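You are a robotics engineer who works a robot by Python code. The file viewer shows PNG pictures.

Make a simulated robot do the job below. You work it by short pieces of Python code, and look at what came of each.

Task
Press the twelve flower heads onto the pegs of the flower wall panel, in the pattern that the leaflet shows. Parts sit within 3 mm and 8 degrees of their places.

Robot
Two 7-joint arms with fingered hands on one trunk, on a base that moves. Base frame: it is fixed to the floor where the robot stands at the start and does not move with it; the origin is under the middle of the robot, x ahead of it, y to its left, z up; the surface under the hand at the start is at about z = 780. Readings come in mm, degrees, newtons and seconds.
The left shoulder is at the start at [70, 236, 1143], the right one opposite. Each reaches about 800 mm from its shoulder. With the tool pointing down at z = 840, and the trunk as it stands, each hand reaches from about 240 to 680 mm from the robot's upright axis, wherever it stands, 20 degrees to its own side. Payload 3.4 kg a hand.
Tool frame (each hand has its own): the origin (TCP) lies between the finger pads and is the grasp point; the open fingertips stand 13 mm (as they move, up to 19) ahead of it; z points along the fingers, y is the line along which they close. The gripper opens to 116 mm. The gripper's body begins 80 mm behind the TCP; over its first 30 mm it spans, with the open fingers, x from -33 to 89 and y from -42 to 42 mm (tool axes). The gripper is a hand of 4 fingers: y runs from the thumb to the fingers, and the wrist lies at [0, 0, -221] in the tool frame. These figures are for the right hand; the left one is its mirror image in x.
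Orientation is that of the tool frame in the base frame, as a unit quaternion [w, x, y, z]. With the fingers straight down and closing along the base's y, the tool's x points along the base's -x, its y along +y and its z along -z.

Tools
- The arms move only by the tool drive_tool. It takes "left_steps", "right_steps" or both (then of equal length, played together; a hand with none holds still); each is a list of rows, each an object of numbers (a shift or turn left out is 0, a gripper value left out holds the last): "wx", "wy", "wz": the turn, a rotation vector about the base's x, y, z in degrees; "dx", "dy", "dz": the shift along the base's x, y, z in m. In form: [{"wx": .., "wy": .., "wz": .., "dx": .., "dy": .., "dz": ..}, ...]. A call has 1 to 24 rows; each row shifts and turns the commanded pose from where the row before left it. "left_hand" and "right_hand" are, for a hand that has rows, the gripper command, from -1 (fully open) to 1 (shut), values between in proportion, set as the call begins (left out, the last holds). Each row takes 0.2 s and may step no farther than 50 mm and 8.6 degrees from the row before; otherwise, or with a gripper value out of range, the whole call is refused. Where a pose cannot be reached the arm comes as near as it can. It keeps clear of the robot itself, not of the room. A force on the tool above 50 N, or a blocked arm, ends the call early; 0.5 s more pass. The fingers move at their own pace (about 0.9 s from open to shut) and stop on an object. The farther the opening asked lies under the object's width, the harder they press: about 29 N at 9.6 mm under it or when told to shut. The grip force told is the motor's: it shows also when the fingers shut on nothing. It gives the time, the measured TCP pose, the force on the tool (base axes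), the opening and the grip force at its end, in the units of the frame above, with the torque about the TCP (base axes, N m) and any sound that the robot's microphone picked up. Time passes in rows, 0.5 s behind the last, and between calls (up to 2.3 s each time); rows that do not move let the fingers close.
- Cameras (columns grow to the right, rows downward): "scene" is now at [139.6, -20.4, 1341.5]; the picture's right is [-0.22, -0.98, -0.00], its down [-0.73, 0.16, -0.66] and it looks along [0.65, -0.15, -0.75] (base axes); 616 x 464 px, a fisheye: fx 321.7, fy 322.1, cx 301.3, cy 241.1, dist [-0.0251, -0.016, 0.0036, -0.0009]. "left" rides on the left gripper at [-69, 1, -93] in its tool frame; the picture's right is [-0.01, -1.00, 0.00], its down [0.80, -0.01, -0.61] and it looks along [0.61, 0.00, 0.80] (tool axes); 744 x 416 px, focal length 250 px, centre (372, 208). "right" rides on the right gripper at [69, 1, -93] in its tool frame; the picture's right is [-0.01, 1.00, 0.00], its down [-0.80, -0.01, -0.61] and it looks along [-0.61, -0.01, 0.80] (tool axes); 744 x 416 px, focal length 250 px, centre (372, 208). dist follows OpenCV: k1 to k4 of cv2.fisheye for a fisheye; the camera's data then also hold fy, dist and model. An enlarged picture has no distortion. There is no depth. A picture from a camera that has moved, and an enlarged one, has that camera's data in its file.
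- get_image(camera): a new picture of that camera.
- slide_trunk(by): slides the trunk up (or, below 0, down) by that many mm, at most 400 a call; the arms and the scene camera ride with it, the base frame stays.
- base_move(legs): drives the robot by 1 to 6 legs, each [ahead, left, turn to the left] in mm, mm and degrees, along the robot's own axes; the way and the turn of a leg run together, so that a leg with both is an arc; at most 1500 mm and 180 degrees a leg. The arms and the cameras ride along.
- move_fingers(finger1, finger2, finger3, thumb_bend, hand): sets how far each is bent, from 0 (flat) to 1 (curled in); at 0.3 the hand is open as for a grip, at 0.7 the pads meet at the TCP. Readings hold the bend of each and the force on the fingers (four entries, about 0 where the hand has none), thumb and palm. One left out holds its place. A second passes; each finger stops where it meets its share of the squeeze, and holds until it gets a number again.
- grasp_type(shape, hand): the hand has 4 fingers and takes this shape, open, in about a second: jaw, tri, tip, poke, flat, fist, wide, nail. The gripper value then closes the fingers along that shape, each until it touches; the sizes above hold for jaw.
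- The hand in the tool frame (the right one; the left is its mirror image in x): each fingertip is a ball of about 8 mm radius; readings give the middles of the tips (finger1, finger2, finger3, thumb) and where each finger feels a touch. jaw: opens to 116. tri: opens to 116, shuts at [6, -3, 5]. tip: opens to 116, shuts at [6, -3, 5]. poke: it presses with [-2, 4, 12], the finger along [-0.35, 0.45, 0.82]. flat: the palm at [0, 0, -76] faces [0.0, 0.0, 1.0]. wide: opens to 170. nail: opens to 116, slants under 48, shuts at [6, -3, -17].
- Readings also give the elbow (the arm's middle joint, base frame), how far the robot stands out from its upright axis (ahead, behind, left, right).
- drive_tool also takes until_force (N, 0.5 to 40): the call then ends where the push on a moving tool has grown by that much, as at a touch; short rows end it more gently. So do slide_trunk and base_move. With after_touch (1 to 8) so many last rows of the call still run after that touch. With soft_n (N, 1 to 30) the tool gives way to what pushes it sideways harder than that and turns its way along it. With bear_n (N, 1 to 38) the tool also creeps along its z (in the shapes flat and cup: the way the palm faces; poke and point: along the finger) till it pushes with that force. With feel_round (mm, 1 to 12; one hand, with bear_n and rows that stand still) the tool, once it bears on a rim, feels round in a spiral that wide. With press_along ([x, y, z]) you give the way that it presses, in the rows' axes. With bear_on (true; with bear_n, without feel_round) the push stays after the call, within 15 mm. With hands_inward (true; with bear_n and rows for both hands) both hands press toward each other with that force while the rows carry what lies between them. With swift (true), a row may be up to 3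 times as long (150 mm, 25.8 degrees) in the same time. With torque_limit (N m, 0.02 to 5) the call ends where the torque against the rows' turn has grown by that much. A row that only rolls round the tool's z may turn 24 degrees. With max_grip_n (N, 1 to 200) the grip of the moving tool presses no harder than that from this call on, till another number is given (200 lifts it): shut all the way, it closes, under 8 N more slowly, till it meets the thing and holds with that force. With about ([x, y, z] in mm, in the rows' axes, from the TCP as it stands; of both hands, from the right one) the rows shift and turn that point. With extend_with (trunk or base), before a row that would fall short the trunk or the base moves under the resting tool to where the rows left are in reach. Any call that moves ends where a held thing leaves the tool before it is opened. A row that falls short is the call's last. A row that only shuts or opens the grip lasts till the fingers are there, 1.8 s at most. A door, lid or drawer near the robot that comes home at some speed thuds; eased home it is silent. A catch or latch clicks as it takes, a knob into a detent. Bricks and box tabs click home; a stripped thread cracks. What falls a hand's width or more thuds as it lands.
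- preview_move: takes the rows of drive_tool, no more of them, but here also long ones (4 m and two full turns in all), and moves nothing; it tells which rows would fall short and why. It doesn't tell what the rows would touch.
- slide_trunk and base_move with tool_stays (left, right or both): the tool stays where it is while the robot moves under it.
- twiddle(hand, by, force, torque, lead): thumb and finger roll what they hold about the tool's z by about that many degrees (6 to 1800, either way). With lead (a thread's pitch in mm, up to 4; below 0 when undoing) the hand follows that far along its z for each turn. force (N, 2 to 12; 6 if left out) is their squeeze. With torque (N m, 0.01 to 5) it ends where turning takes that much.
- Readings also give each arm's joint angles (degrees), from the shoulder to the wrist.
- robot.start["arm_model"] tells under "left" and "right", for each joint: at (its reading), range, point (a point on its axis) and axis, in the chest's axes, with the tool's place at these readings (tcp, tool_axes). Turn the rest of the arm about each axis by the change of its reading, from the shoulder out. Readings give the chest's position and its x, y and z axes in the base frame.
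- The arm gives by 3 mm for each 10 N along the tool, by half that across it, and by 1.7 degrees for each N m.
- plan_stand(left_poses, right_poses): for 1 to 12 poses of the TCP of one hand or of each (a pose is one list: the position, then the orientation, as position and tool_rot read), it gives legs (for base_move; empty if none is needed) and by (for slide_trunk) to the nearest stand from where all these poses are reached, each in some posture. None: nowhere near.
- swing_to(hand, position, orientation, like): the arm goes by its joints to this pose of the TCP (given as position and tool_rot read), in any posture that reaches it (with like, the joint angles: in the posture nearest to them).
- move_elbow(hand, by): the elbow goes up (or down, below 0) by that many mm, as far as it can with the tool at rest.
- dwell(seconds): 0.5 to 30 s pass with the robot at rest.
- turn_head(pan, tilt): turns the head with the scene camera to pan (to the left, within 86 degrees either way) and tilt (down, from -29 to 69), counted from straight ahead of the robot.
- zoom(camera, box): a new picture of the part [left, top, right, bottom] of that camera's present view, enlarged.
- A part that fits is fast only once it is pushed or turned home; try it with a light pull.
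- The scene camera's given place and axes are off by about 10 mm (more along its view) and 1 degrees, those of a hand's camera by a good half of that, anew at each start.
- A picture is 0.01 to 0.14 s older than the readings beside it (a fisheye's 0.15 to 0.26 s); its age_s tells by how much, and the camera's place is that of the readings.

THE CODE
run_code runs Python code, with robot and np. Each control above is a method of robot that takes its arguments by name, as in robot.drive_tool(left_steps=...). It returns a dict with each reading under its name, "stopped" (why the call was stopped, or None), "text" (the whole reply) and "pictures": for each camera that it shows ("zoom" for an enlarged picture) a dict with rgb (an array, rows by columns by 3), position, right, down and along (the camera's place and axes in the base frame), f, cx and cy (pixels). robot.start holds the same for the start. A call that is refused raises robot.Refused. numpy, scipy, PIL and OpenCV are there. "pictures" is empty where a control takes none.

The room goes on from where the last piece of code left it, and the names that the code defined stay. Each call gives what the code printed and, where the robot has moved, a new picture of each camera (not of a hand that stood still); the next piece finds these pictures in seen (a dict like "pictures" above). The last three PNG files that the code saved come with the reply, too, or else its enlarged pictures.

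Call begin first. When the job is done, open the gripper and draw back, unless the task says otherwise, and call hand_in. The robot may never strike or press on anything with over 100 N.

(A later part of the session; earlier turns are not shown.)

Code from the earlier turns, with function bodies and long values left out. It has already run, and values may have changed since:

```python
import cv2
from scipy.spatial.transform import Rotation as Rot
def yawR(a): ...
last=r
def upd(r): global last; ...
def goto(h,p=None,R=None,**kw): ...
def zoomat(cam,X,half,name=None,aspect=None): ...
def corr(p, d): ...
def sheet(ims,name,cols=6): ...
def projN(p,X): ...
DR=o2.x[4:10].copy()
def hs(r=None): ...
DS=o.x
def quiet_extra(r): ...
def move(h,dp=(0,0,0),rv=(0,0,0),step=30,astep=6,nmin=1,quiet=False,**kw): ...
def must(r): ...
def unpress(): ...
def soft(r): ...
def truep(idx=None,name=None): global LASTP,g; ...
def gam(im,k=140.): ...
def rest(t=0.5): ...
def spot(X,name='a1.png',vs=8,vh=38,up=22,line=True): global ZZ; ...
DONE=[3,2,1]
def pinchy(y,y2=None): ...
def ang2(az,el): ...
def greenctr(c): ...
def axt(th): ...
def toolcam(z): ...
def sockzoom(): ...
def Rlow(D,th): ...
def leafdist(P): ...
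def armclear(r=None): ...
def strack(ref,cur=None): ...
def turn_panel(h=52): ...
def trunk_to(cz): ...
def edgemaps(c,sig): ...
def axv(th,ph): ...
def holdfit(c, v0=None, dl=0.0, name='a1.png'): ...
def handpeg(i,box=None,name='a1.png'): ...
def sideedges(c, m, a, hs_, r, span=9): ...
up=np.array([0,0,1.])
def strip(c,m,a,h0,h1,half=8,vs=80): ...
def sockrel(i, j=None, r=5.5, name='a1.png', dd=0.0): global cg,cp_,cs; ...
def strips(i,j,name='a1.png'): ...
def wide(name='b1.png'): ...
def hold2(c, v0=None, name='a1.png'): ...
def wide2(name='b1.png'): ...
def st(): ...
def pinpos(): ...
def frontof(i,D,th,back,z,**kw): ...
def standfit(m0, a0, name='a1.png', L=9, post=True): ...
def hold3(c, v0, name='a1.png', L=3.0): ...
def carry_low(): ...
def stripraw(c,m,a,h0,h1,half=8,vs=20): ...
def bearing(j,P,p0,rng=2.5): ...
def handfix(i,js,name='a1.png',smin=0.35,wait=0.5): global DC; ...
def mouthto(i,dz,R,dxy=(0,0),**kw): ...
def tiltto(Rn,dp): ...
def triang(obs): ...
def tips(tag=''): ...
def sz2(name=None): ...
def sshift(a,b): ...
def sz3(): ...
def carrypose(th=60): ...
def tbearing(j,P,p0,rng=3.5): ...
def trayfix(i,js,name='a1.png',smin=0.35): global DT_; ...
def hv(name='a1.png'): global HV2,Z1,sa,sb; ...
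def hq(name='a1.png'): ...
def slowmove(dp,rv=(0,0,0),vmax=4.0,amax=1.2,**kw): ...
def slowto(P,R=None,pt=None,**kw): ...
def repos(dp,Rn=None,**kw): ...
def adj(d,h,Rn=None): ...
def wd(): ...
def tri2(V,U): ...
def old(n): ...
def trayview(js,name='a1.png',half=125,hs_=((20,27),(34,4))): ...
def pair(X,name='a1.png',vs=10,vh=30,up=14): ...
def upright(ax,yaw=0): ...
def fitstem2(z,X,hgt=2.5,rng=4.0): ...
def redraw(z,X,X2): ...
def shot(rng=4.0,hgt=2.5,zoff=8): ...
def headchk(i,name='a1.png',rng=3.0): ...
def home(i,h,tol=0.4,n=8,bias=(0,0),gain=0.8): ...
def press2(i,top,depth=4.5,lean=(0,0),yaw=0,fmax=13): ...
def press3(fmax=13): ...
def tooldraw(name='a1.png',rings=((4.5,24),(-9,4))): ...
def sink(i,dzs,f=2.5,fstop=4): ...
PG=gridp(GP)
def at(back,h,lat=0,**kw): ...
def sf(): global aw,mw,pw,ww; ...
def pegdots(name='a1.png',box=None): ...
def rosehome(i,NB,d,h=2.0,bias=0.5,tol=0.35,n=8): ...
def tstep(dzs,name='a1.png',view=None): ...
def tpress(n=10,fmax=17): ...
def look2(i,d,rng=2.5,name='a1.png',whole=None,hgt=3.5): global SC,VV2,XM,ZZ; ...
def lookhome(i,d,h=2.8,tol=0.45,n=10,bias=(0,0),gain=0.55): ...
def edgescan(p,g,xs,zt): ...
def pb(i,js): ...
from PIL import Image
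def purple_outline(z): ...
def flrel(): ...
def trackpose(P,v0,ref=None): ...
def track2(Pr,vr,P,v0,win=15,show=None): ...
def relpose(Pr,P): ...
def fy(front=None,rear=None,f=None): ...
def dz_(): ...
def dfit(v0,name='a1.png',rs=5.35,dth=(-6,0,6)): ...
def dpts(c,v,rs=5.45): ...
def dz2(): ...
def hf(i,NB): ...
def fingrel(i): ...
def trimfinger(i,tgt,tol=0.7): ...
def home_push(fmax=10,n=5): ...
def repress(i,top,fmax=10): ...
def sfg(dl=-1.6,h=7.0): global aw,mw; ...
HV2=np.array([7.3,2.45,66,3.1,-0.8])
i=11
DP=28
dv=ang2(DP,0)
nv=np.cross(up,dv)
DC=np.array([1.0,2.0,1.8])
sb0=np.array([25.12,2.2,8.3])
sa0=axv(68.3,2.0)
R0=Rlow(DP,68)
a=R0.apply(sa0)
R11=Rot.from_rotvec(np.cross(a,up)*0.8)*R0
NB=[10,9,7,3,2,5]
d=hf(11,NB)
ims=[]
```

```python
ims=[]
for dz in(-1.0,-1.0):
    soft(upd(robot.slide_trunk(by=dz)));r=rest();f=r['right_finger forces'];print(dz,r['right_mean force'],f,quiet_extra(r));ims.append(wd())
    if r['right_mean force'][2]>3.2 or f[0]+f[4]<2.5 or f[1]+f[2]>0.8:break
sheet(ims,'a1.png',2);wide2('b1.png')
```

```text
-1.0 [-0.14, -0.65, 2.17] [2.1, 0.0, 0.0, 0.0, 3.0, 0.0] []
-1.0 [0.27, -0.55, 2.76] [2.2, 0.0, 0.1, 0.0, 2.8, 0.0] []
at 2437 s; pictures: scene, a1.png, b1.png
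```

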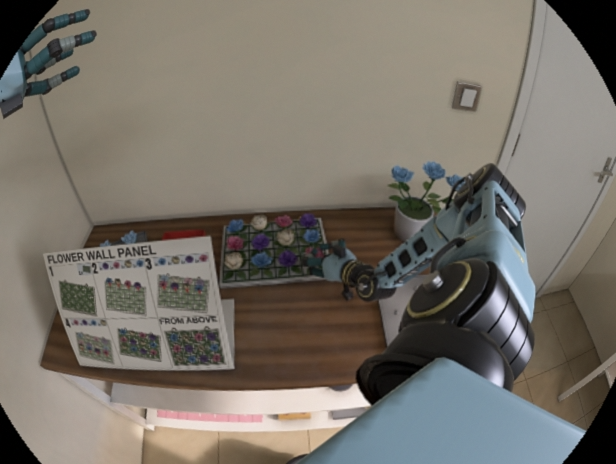

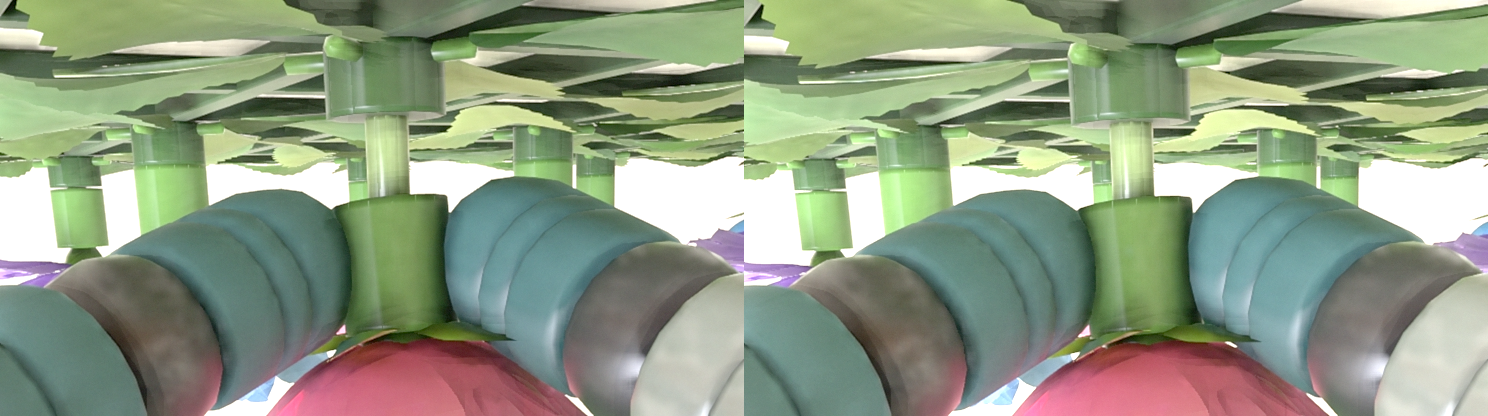

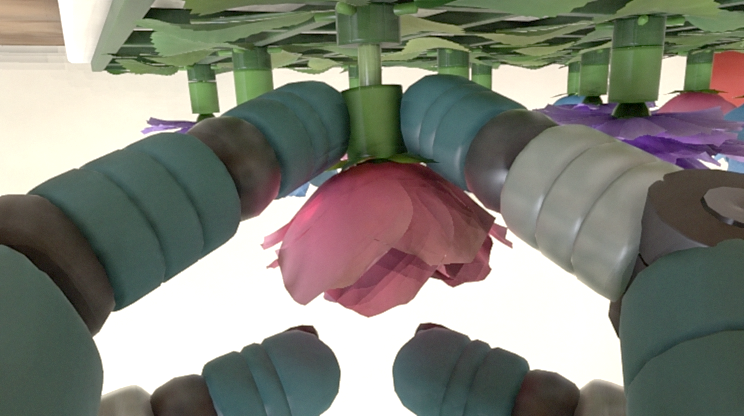

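```python
soft(upd(robot.slide_trunk(by=0.8)));pinchy(16);ims=[wide2(None)]
soft(upd(robot.slide_trunk(by=2.5)));pinchy(20);ims.append(wide2(None))
r=slowmove(-20*dv,vmax=2.5,until_force=2);hs();print(r['stopped']);ims.append(wide2(None))
assert not r['stopped']
r=slowmove(-22*dv+[0,0,1],vmax=3,until_force=2);hs();print(r['stopped']);ims.append(wide2(None))
sheet(ims,'a1.png',2);rest()
Image.fromarray(cv2.resize(gam(robot.zoom(camera='right',box=[315,95,425,156.5])['pictures']['zoom']['rgb'],110.),None,fx=1.5,fy=1.5)).save('b1.png')
print(corr(robot.get_image(camera='right')['pictures']['right'],DR)['position']+DC-PG[11])
```

```text
w 15.5 g 0.0 ff [0.0, 0.1, 0.0, 0.1, 0.0, 0.1] tips [[19.3, 16.4, 6.1], [-19.1, 13.2, -21.4], [-19.3, -11.9, -20.9], [17.9, -15.4, 3.6]] touch None
w 25.9 g 0.0 ff [0.0, 0.0, 0.0, 0.0, 0.1, 0.0] tips [[18.9, 20.0, 5.7], [-19.1, 13.2, -21.4], [-19.3, -11.9, -20.9], [18.0, -21.5, 4.8]] touch None
w 27.7 g 0.0 ff [0.1, 0.0, 0.1, 0.1, 0.1, 0.0] tips [[18.6, 22.3, 6.0], [-19.1, 13.2, -21.4], [-19.3, -11.9, -20.9], [18.0, -21.5, 4.8]] touch None
None
w 27.7 g 0.0 ff [0.0, 0.0, 0.0, 0.0, 0.0, 0.1] tips [[18.6, 22.3, 6.0], [-19.1, 13.2, -21.4], [-19.3, -11.9, -20.9], [18.0, -21.5, 4.8]] touch None
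None
[-121.65  -62.49    1.52]
at 2446 s; pictures: scene, right, a1.png, b1.png
```

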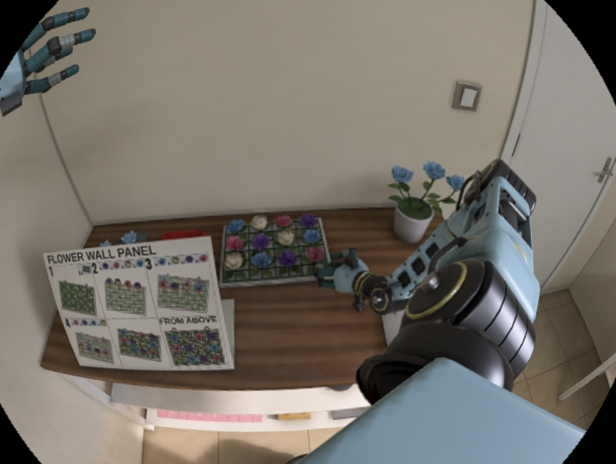

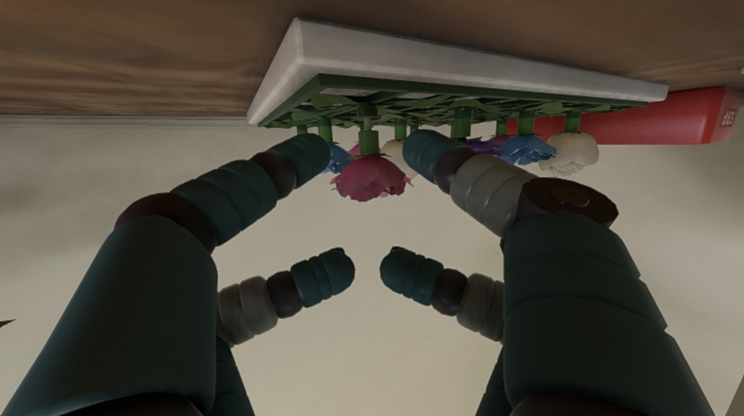

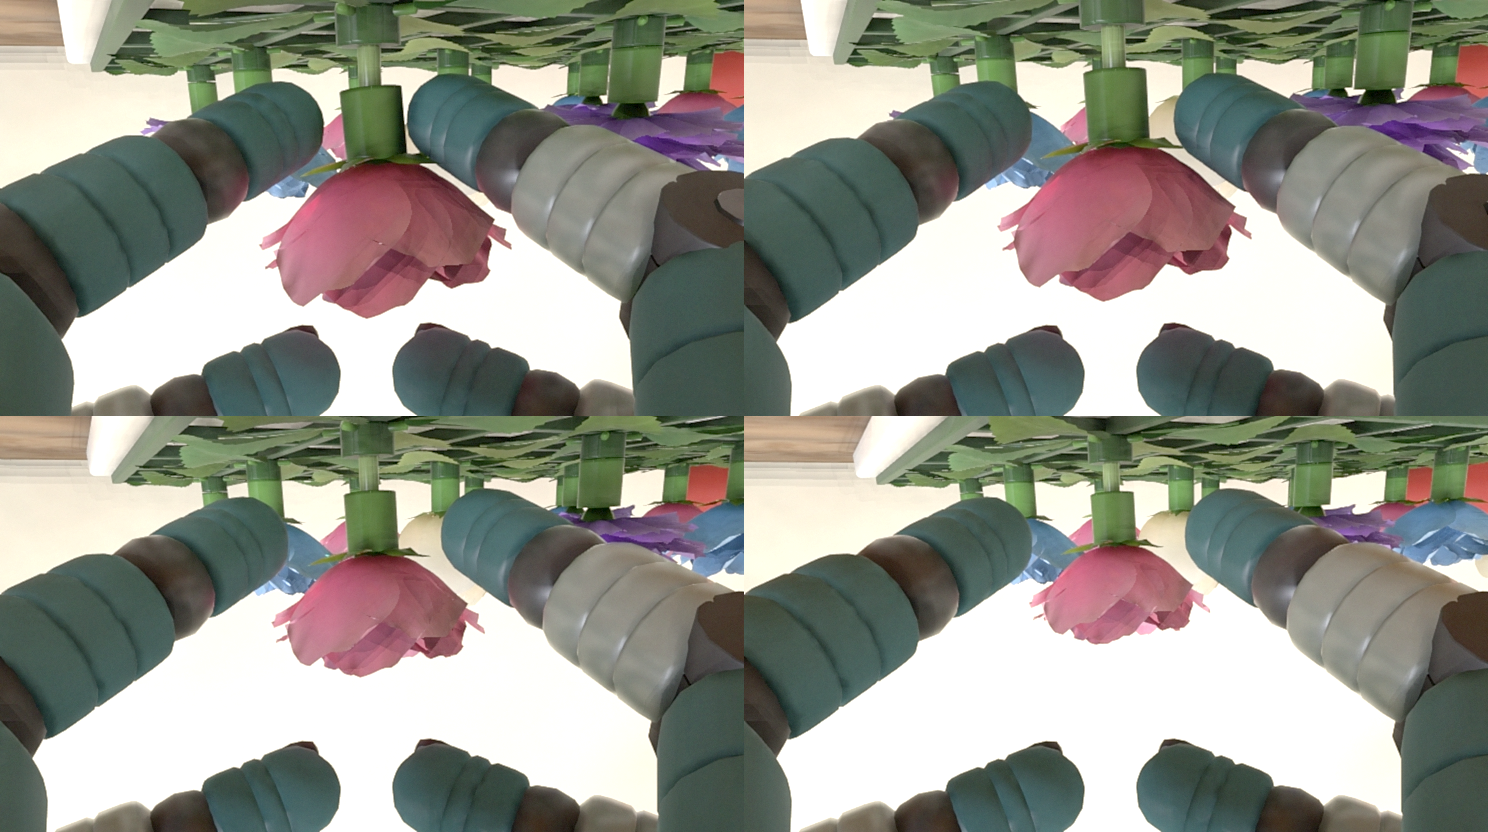

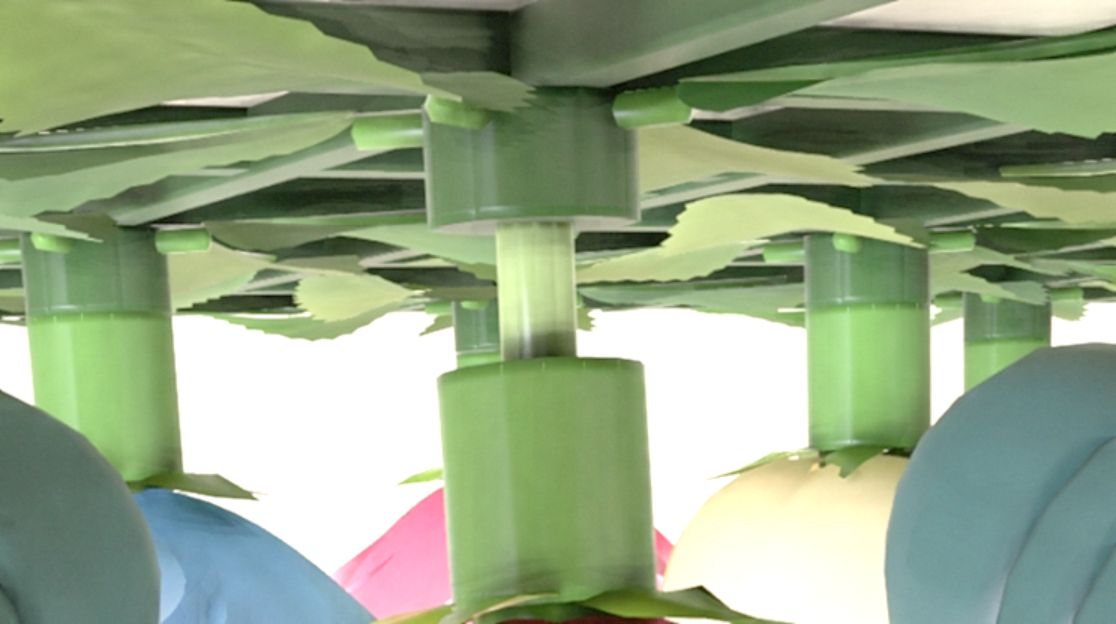

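```python
must(move('right',-5*dv+[0,0,75],step=6,quiet=True,until_force=2.5))
r=must(goto('right',[675,5,915],yawR(0),step=12,astep=5,quiet=True));armclear()
trunk_to(1050);armclear();upd(robot.turn_head(pan=-50,tilt=36))
upd(robot.drive_tool(right_steps=[{}],max_grip_n=30));upd(robot.grasp_type(shape='poke',hand='right'))
OFF=np.array([0.0,-1.5,-0.6])
R=yawR(0);t=PG[11]+OFF-R.apply([1.5,-0.6,0])+[-1,-0.5,0];zc=PG[11][2]-3.5+39+14
must(goto('right',[t[0],t[1],zc+25],R,step=10,quiet=True))
must(goto('right',[t[0],t[1],zc+9],R,step=5,quiet=True,until_force=2));hs()
f=trimfinger(11,(-1.0,-0.5));tp=truep(name='b1.png')
spot(PG[11],'a1.png',vs=6,vh=50,up=30)
```

```text
elbow [ 450.2 -201.4 1176.4] wrist [ 675.    2. 1136.] forearm-leaflet 255 joints [3.9, 78.8, -10.7, 91.3, 78.5, -83.0, -41.7]
chest 1052.4 left [ 551.3  356.  1253.6]
   elbow [ 464.  -193.3 1021.3] wrist [ 674.    2. 1136.] forearm-leaflet 255 joints [31.3, 79.6, -8.5, 92.0, 81.0, -112.7, -41.3]
w 0.0 g 0.2 ff [0.0, 0.0, 0.0, 0.1, 0.0, 0.0] tips [[18.4, 13.1, -21.2], [-19.1, 13.2, -21.4], [-19.3, -11.9, -20.9], [1.6, 1.1, 5.8]] touch None
bars off [ 0.04 -1.29 -1.13] score 0.55 n 173
   finger rel tip [-1.83 -2.38 45.11]
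bars off [ 1.16 -2.22  0.08] score 0.53 n 173
   finger rel tip [-0.79 -0.55 45.15]
bars off [ 1.16 -2.22  0.07] score 0.52 n 173
at 2464 s; pictures: scene, right, left, b1.png, a1.png
```

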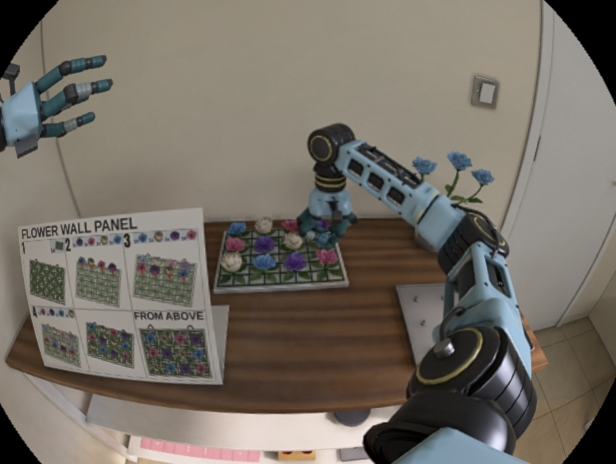

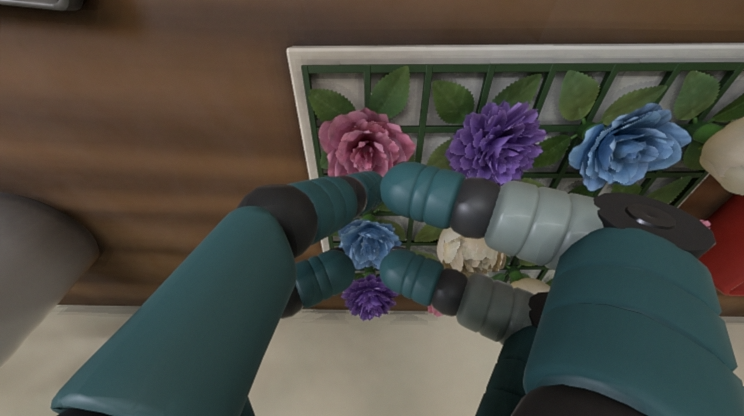

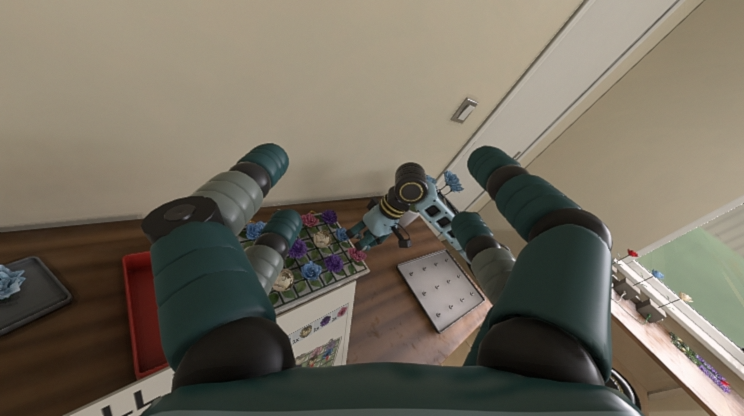

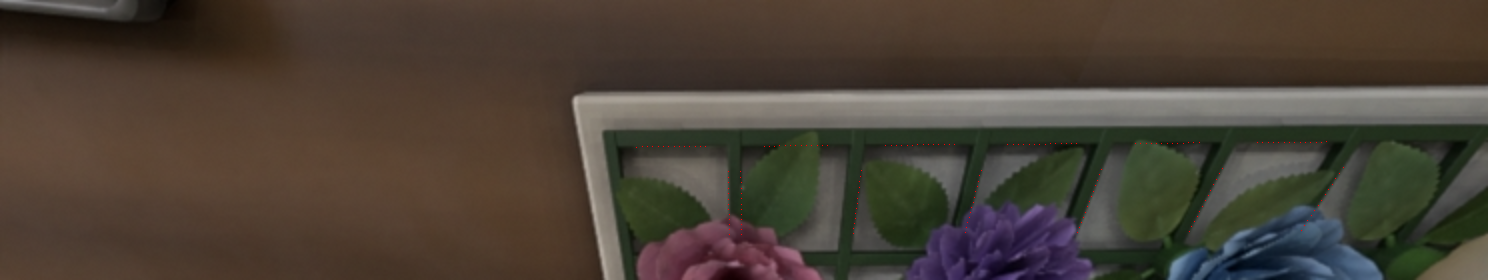

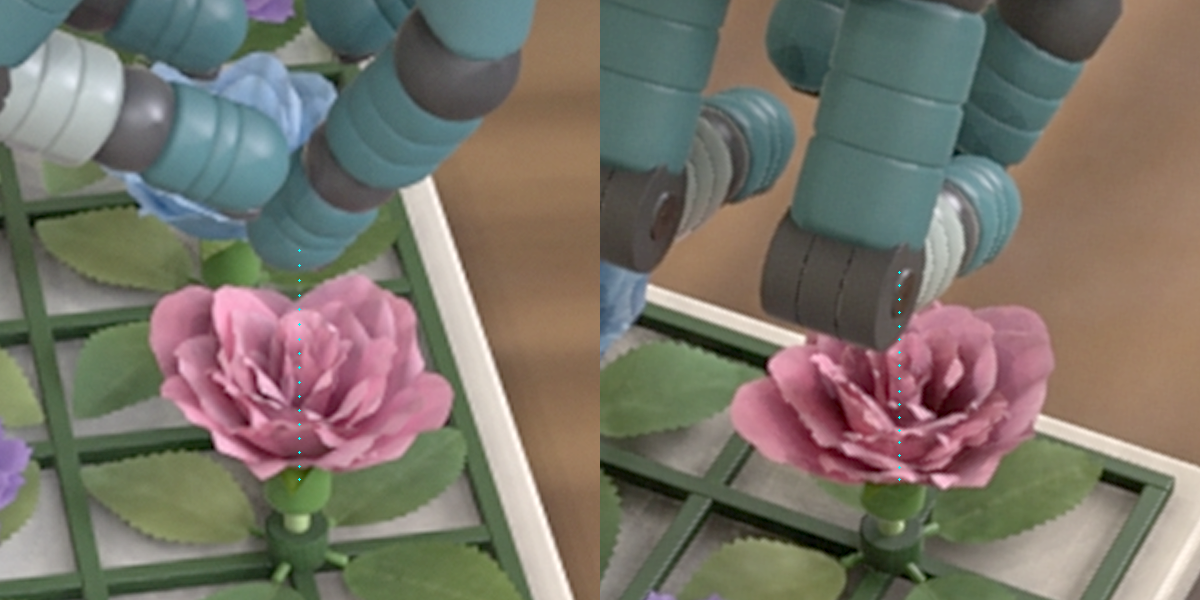

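```python
soft(upd(robot.slide_trunk(by=-6.5)));print(last['right_force'],last['right_finger forces'])
ok=tpress(n=14);print(ok)
if ok: home_push()
rest();spot(PG[11],'a1.png',vs=6,vh=50,up=30)
```

```text
[0.6, 0.0, 0.6] [0.1, 0.1, 0.0, 0.0, 0.1, 0.0]
[0.1, -0.5, 0.3] 0.0 None []
[-0.7, -0.8, -0.1] 0.1 None []
[-0.3, -0.5, -0.1] 0.0 None []
[0.0, 0.7, 2.6] 2.2 [None, None, None, [1.9, -0.8, 15.9]] []
[-0.1, 0.3, 4.1] 3.7 [None, None, None, [1.9, -2.0, 16.1]] []
[-0.4, -0.6, 5.7] 5.0 [None, None, None, [2.1, -1.6, 15.9]] []
[-1.3, -0.1, 5.5] 6.2 [None, None, None, [2.8, -1.1, 15.6]] []
[0.2, 0.8, 7.2] 7.3 [None, None, None, [2.2, -1.0, 16.3]] []
[0.9, 0.2, 6.9] 6.2 [None, None, None, [3.1, -2.2, 16.6]] []
[0.2, 0.4, 6.9] 7.1 [None, None, None, [1.7, -0.4, 16.1]] ['heard: snap']
True
    [0.23, -0.12, 7.8] 7.9 []
    [0.53, -0.59, 9.77] 9.5 []
    [0.86, 0.33, 12.18] 11.4 []
at 2477 s; pictures: scene, right, left, a1.png
```

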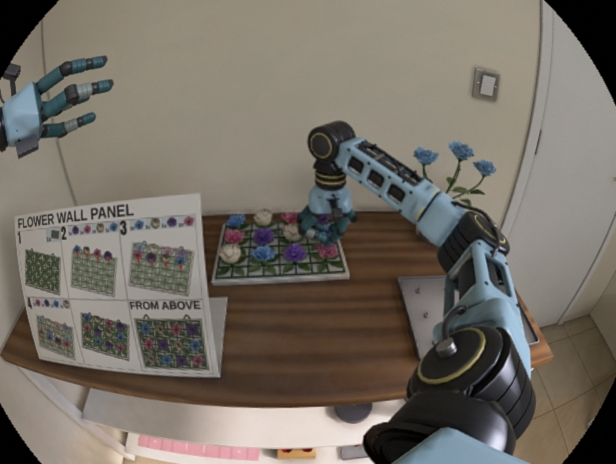

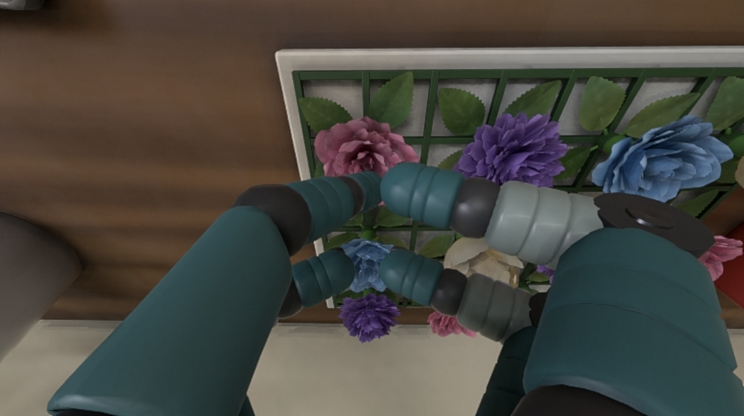

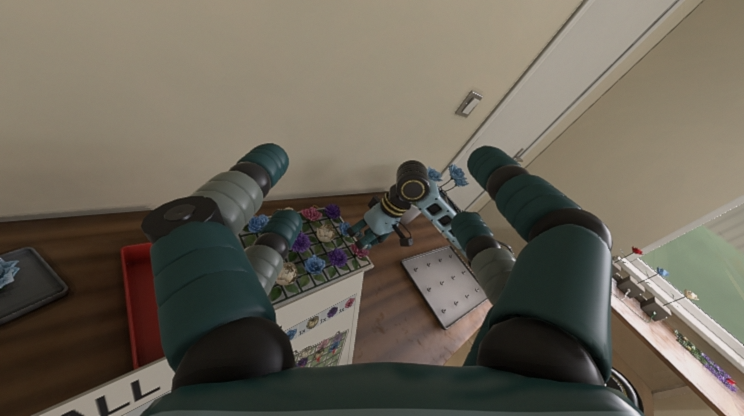

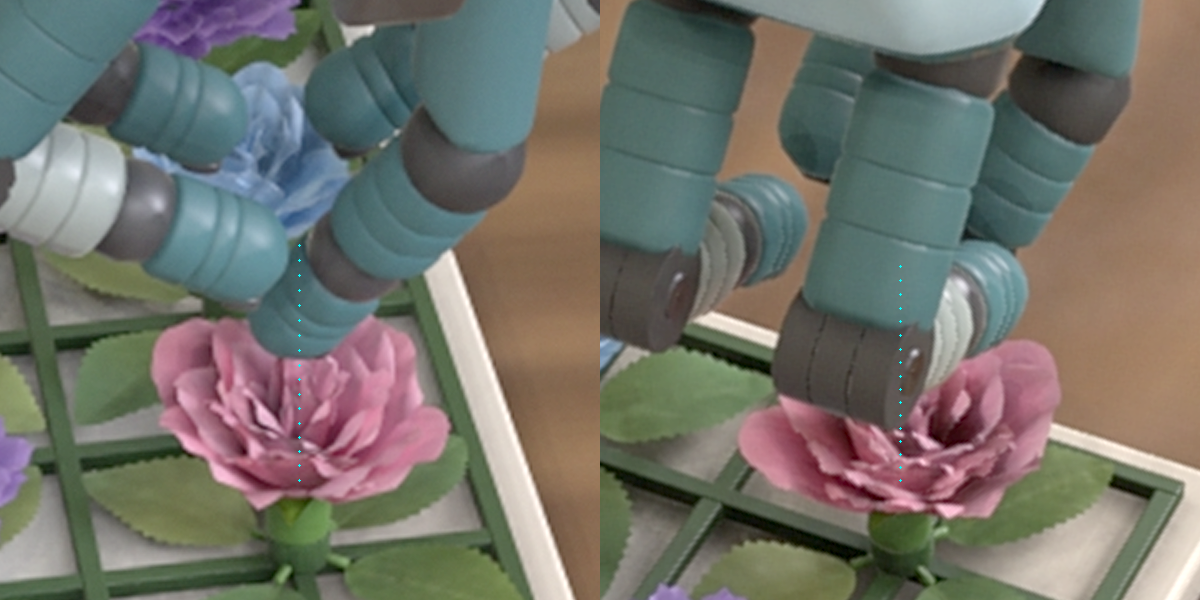

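```python
DONE.append(11)
soft(upd(robot.slide_trunk(by=15.)));unpress()
must(goto('right',[700,20,930],yawR(0),step=15,quiet=True))
must(upd(robot.slide_trunk(by=150.)))
must(goto('right',[560,-150,1000],yawR(0),step=25,quiet=True));armclear()
upd(robot.turn_head(pan=-30,tilt=40));rest()
S=robot.get_image(camera='scene')['pictures']['scene'];c=corr(S,DS)
za=zoomat('scene',[771,117,820],52);zb=zoomat('scene',[462,290,830],52);zc_=zoomat('scene',[520,430,915],135)
Image.fromarray(np.hstack([gam(za['rgb'],170.),gam(zb['rgb'],200.)])).save('a1.png');Image.fromarray(cv2.resize(gam(zc_['rgb'],200.),None,fx=2,fy=2,interpolation=cv2.INTER_CUBIC)).save('b1.png')
print(robot.start['pictures'].keys())
Image.fromarray(cv2.resize(np.asarray(robot.start['pictures']['scene']['rgb']).astype(np.uint8),None,fx=2,fy=2,interpolation=cv2.INTER_CUBIC)).save('c1.png')
```

```text
elbow [ 291.3 -292.8 1274.1] wrist [ 559. -151. 1221.] forearm-leaflet 416 joints [62.4, 132.9, -72.2, 120.4, 104.6, -77.9, -56.7]
dict_keys(['scene', 'right', 'left'])
at 2489 s; pictures: scene, right, left, a1.png, b1.png, c1.png
```

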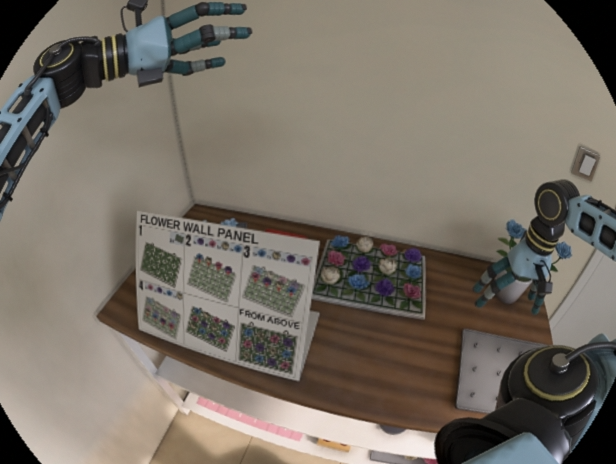

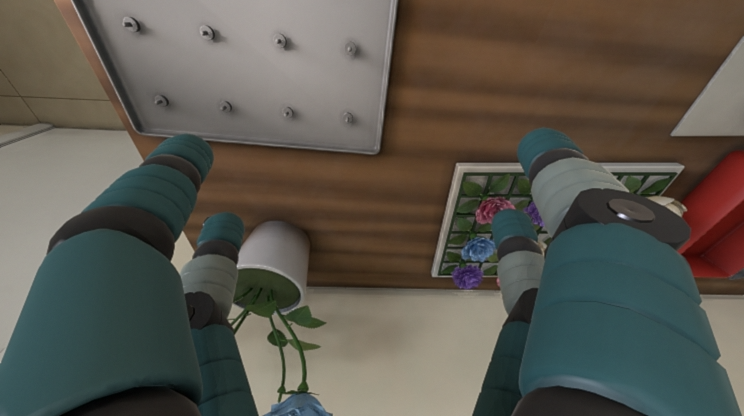

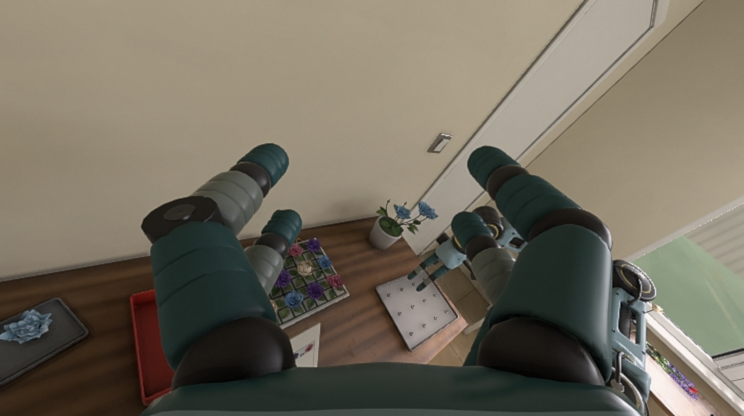

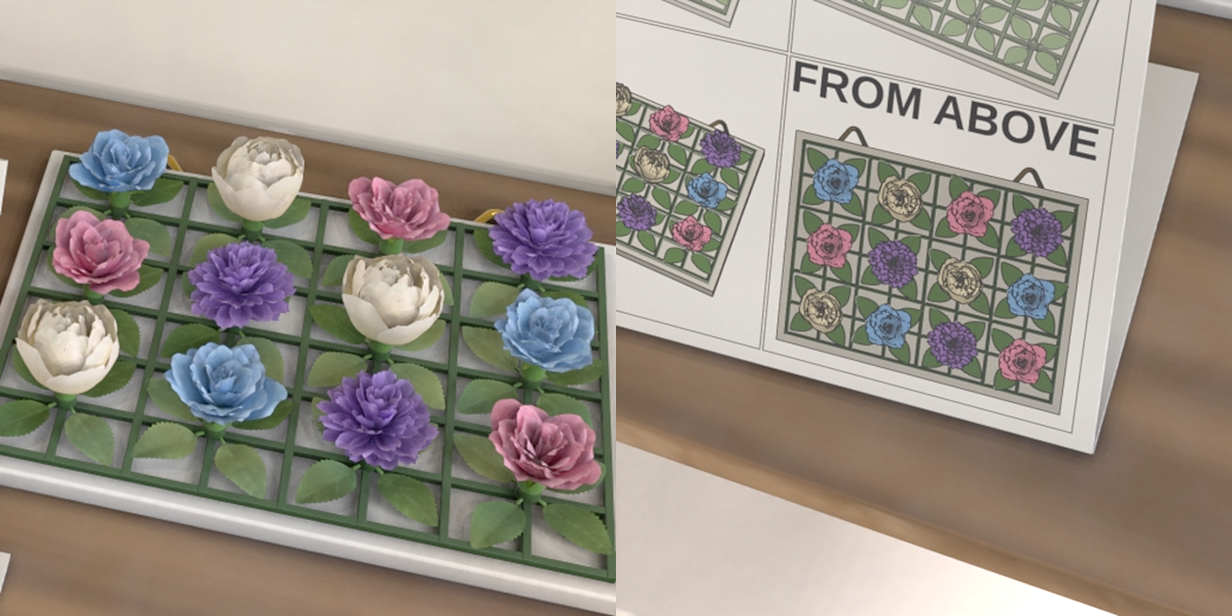

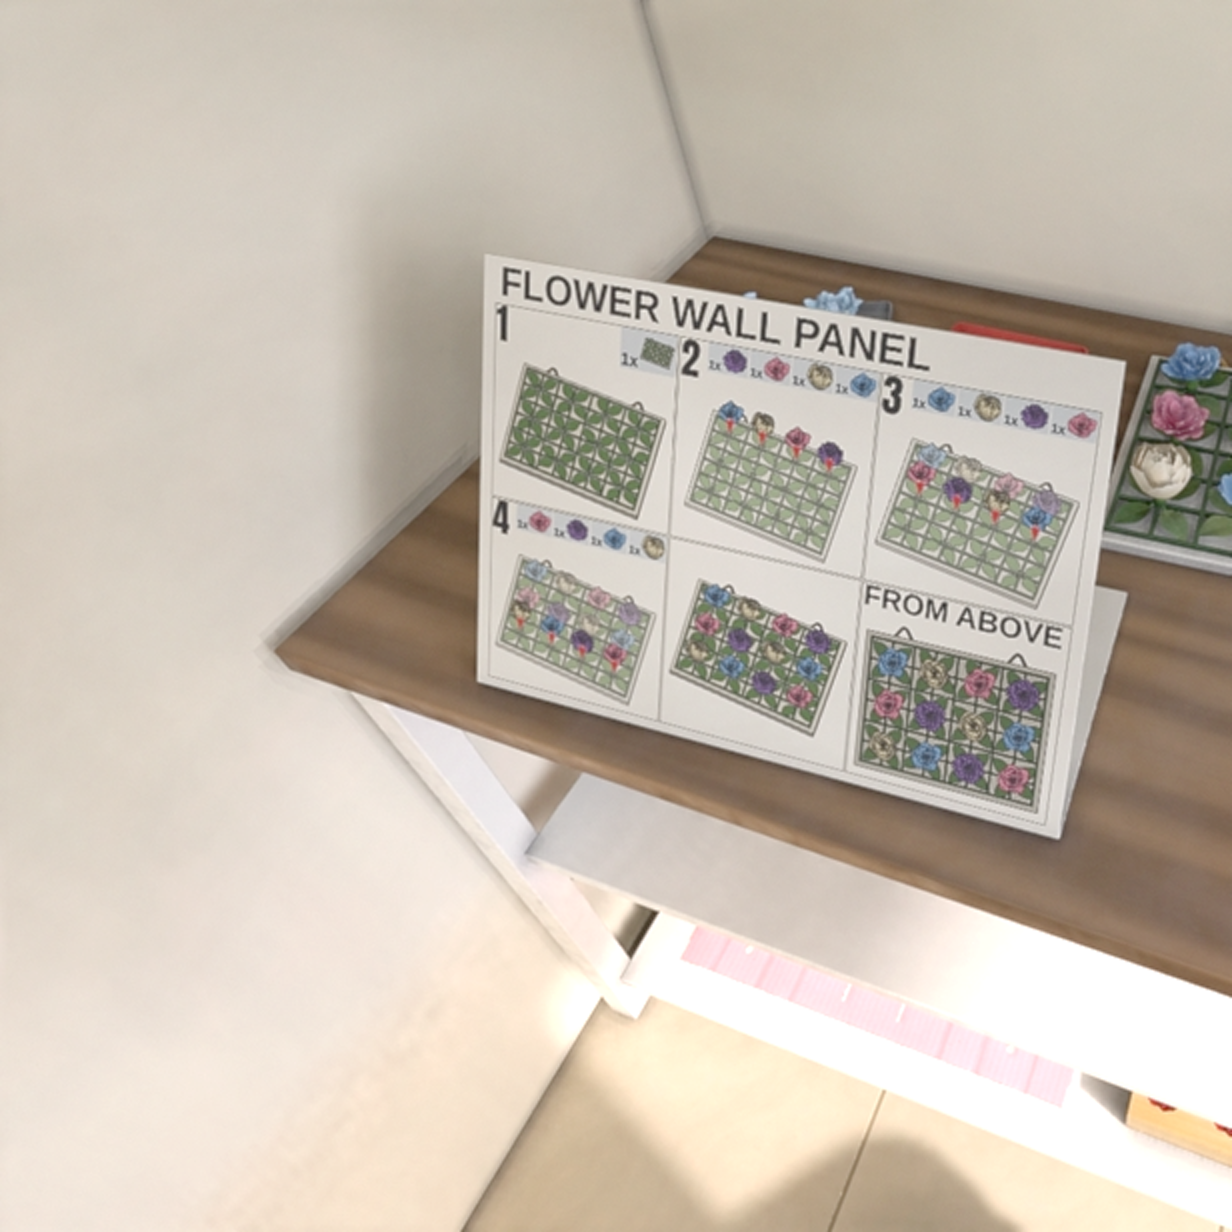

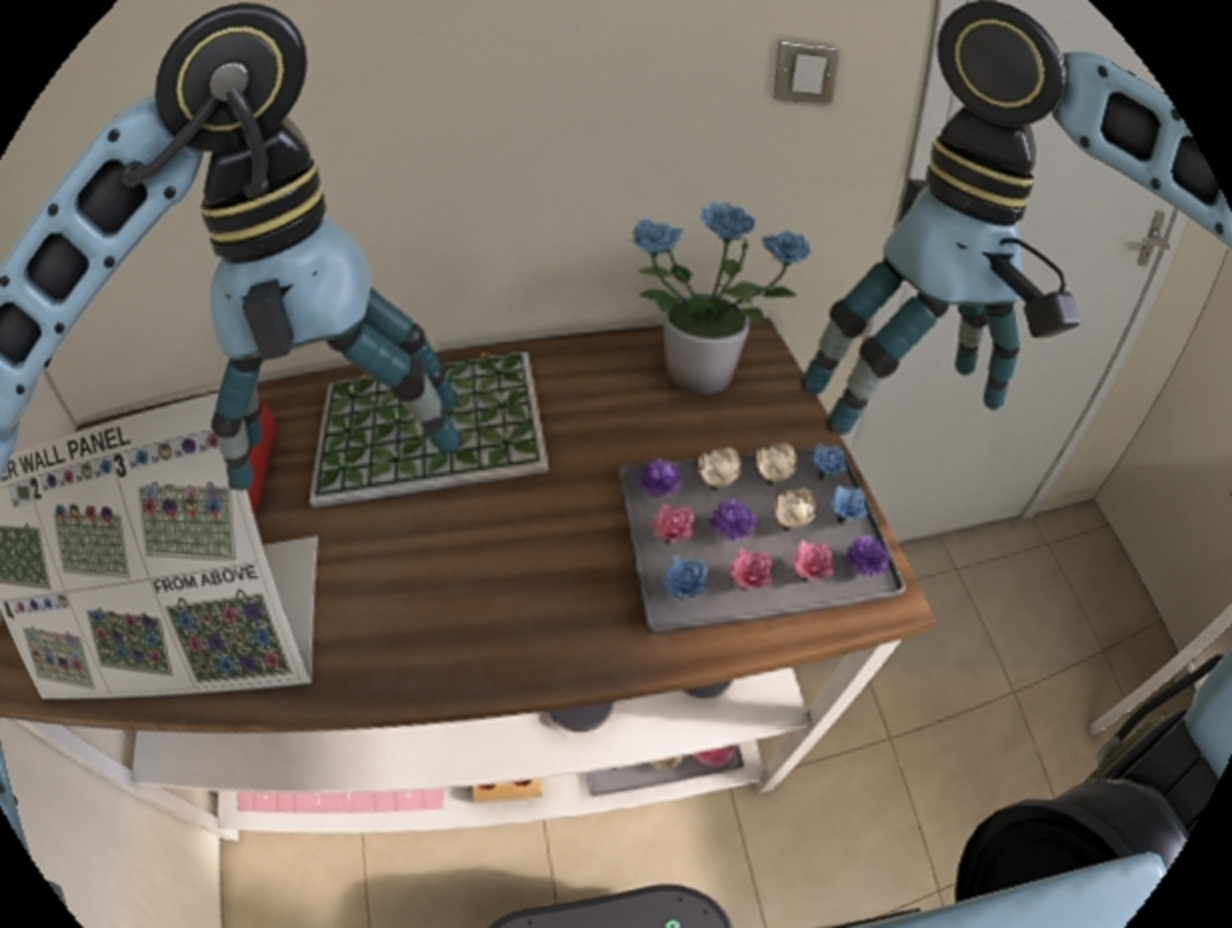

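```python
S0=corr(robot.start['pictures']['scene'],DS);S1_=corr(robot.get_image(camera='scene')['pictures']['scene'],DS)
def ortho(c,z=790,x0=380,x1=930,y0=-450,y1=450,s=1.0):
    X,Y=np.meshgrid(np.arange(x1,x0,-1/s),np.arange(y1,y0,-1/s),indexing='ij');u=projN(c,np.c_[X.ravel(),Y.ravel(),np.full(X.size,z)]).reshape(*X.shape,2).astype(np.float32)-.5
    im=gam(cv2.remap(np.asarray(c['rgb']).astype(np.float32),u[...,0],u[...,1],cv2.INTER_CUBIC),190.)
    for y in range(y1,y0,-50): im[::6,int((y1-y)*s)]=(255,255,0)
    for x in range(x1,x0,-50): im[int((x1-x)*s),::6]=(255,255,0)
    return im
upd(robot.turn_head(pan=-55,tilt=42))
must(goto('right',[430,-330,1000],yawR(-10),step=25,quiet=True));rest();S1_=corr(robot.get_image(camera='scene')['pictures']['scene'],DS)
Image.fromarray(np.vstack([ortho(S0,s=1.3),ortho(S1_,s=1.3)])).save('a1.png')
```

```text
['right hand out of reach, approached as far as the arm can: row 5 (row 5: joint 2 at its end (1 is at the shoulder); short by 20.0 mm and 1.0 degrees)']
at 2493 s; pictures: scene, right, a1.png
```

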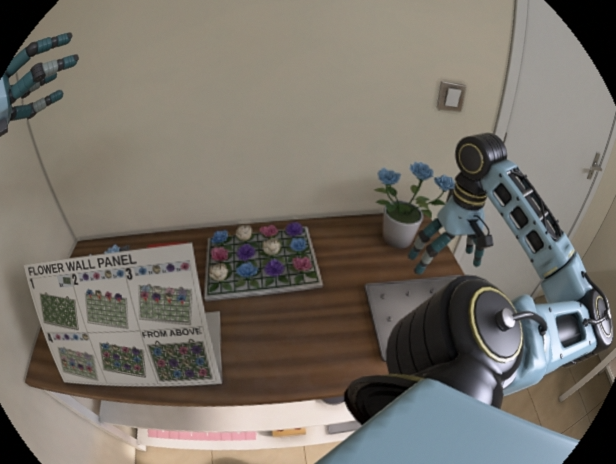

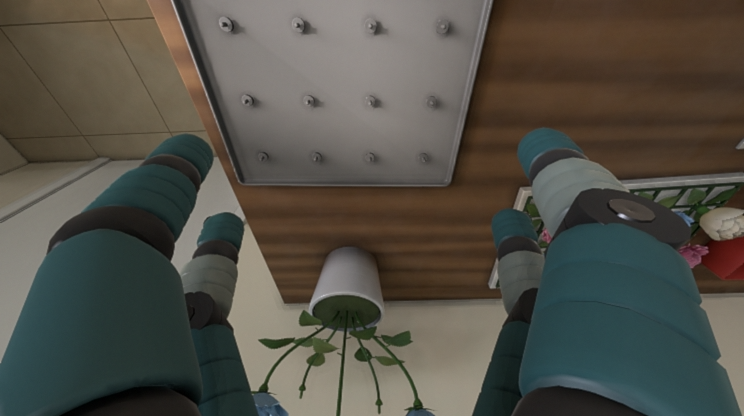

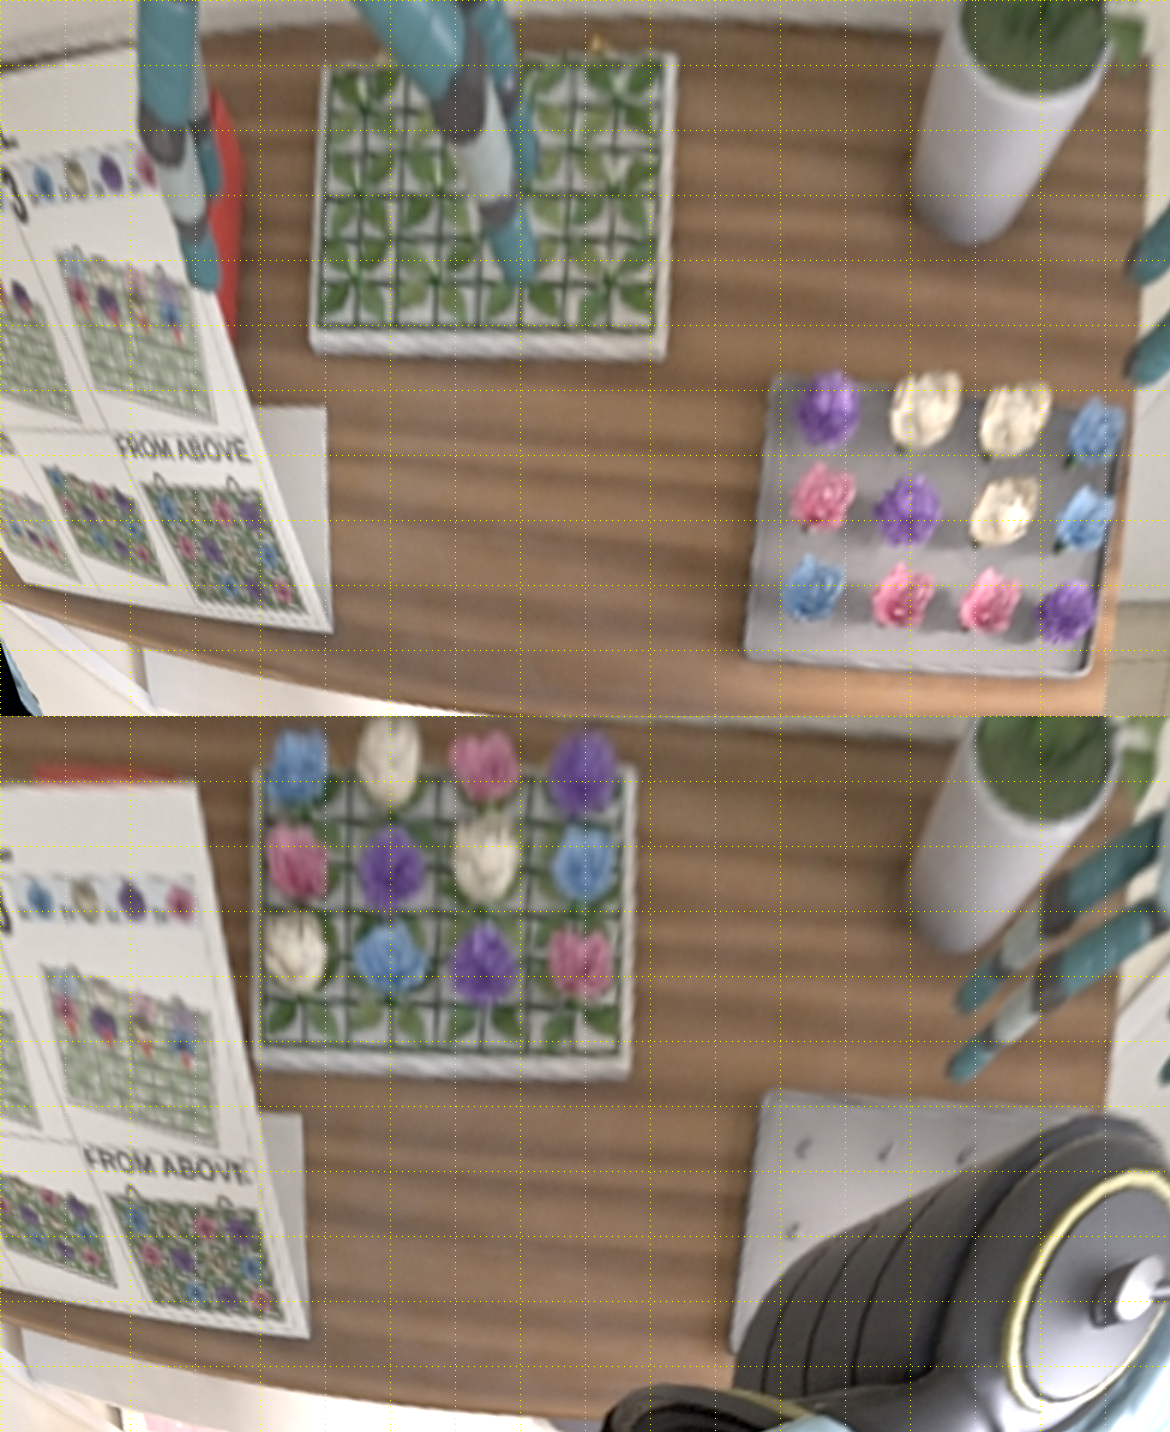

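```python
r = robot.dwell(seconds=1.0)
print(r['text'])
im = robot.get_image(camera='scene')
from PIL import Image
Image.fromarray(im['pictures']['scene']['rgb']).resize((1232,928), Image.LANCZOS).save('final_scene.png')
```

```text
clock: 2494.0
left_position: [551.5, 356.7, 1394.2]
left_tool_rot: [0.572, 0.087, 0.719, -0.386]
left_force: [-1.2, 0.9, 0.4]
left_mean force: [0.16, -0.12, 0.04]
left_ft_torque: [-0.01, 0.0, -0.03]
left_width: 81.1
left_grip_force: 0.1
left_shape: jaw
left_bend: [0.42, 0.42, 0.42, 0.42]
left_finger forces: [0.0, 0.1, 0.1, 0.0, 0.0, 0.0]
left_fingertips: [[-19.6, 49.2, 5.2], [18.5, 48.5, 4.9], [19.0, -47.8, 5.2], [-18.6, -49.1, 4.8]]
left_joint angles: [106.5, 0.9, -70.9, 41.8, -30.6, 49.9, -116.4]
left_elbow: [105.6, 463.3, 1277.7]
right_position: [501.1, -235.1, 1001.6]
right_tool_rot: [0.002, 0.039, 0.999, -0.003]
right_force: [-0.4, 0.3, 0.5]
right_mean force: [-0.19, -0.19, 0.11]
right_ft_torque: [-0.01, 0.02, 0.01]
right_width: 115.3
right_grip_force: 0.1
right_shape: jaw
right_bend: [0.3, 0.3, 0.3, 0.3]
right_finger forces: [0.0, 0.0, 0.0, 0.0, 0.0, 0.0]
right_fingertips: [[19.1, 65.8, 5.0], [-19.4, 66.0, 3.1], [-18.8, -65.8, 4.3], [18.2, -65.9, 4.1]]
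right_joint angles: [110.5, 146.7, -87.0, 123.2, 82.6, -111.0, -66.1]
right_elbow: [218.9, -300.8, 1117.9]
trunk travel left (down, up): [-698.0, 242.0]
robot x, y, heading: [25.5, 84.4, 44.6]
stands out: [640.0, 263.0, 295.0, 630.0]
chest position: [25.6, 81.4, 1190.7]
chest axes: [[0.7088, 0.7055, -0.0015], [-0.7055, 0.7088, 0.0017], [0.0022, -0.0002, 1.0]]
head pan, tilt: [-54.9, 41.9]
at 2494 s; pictures: scene, final_scene.png
```

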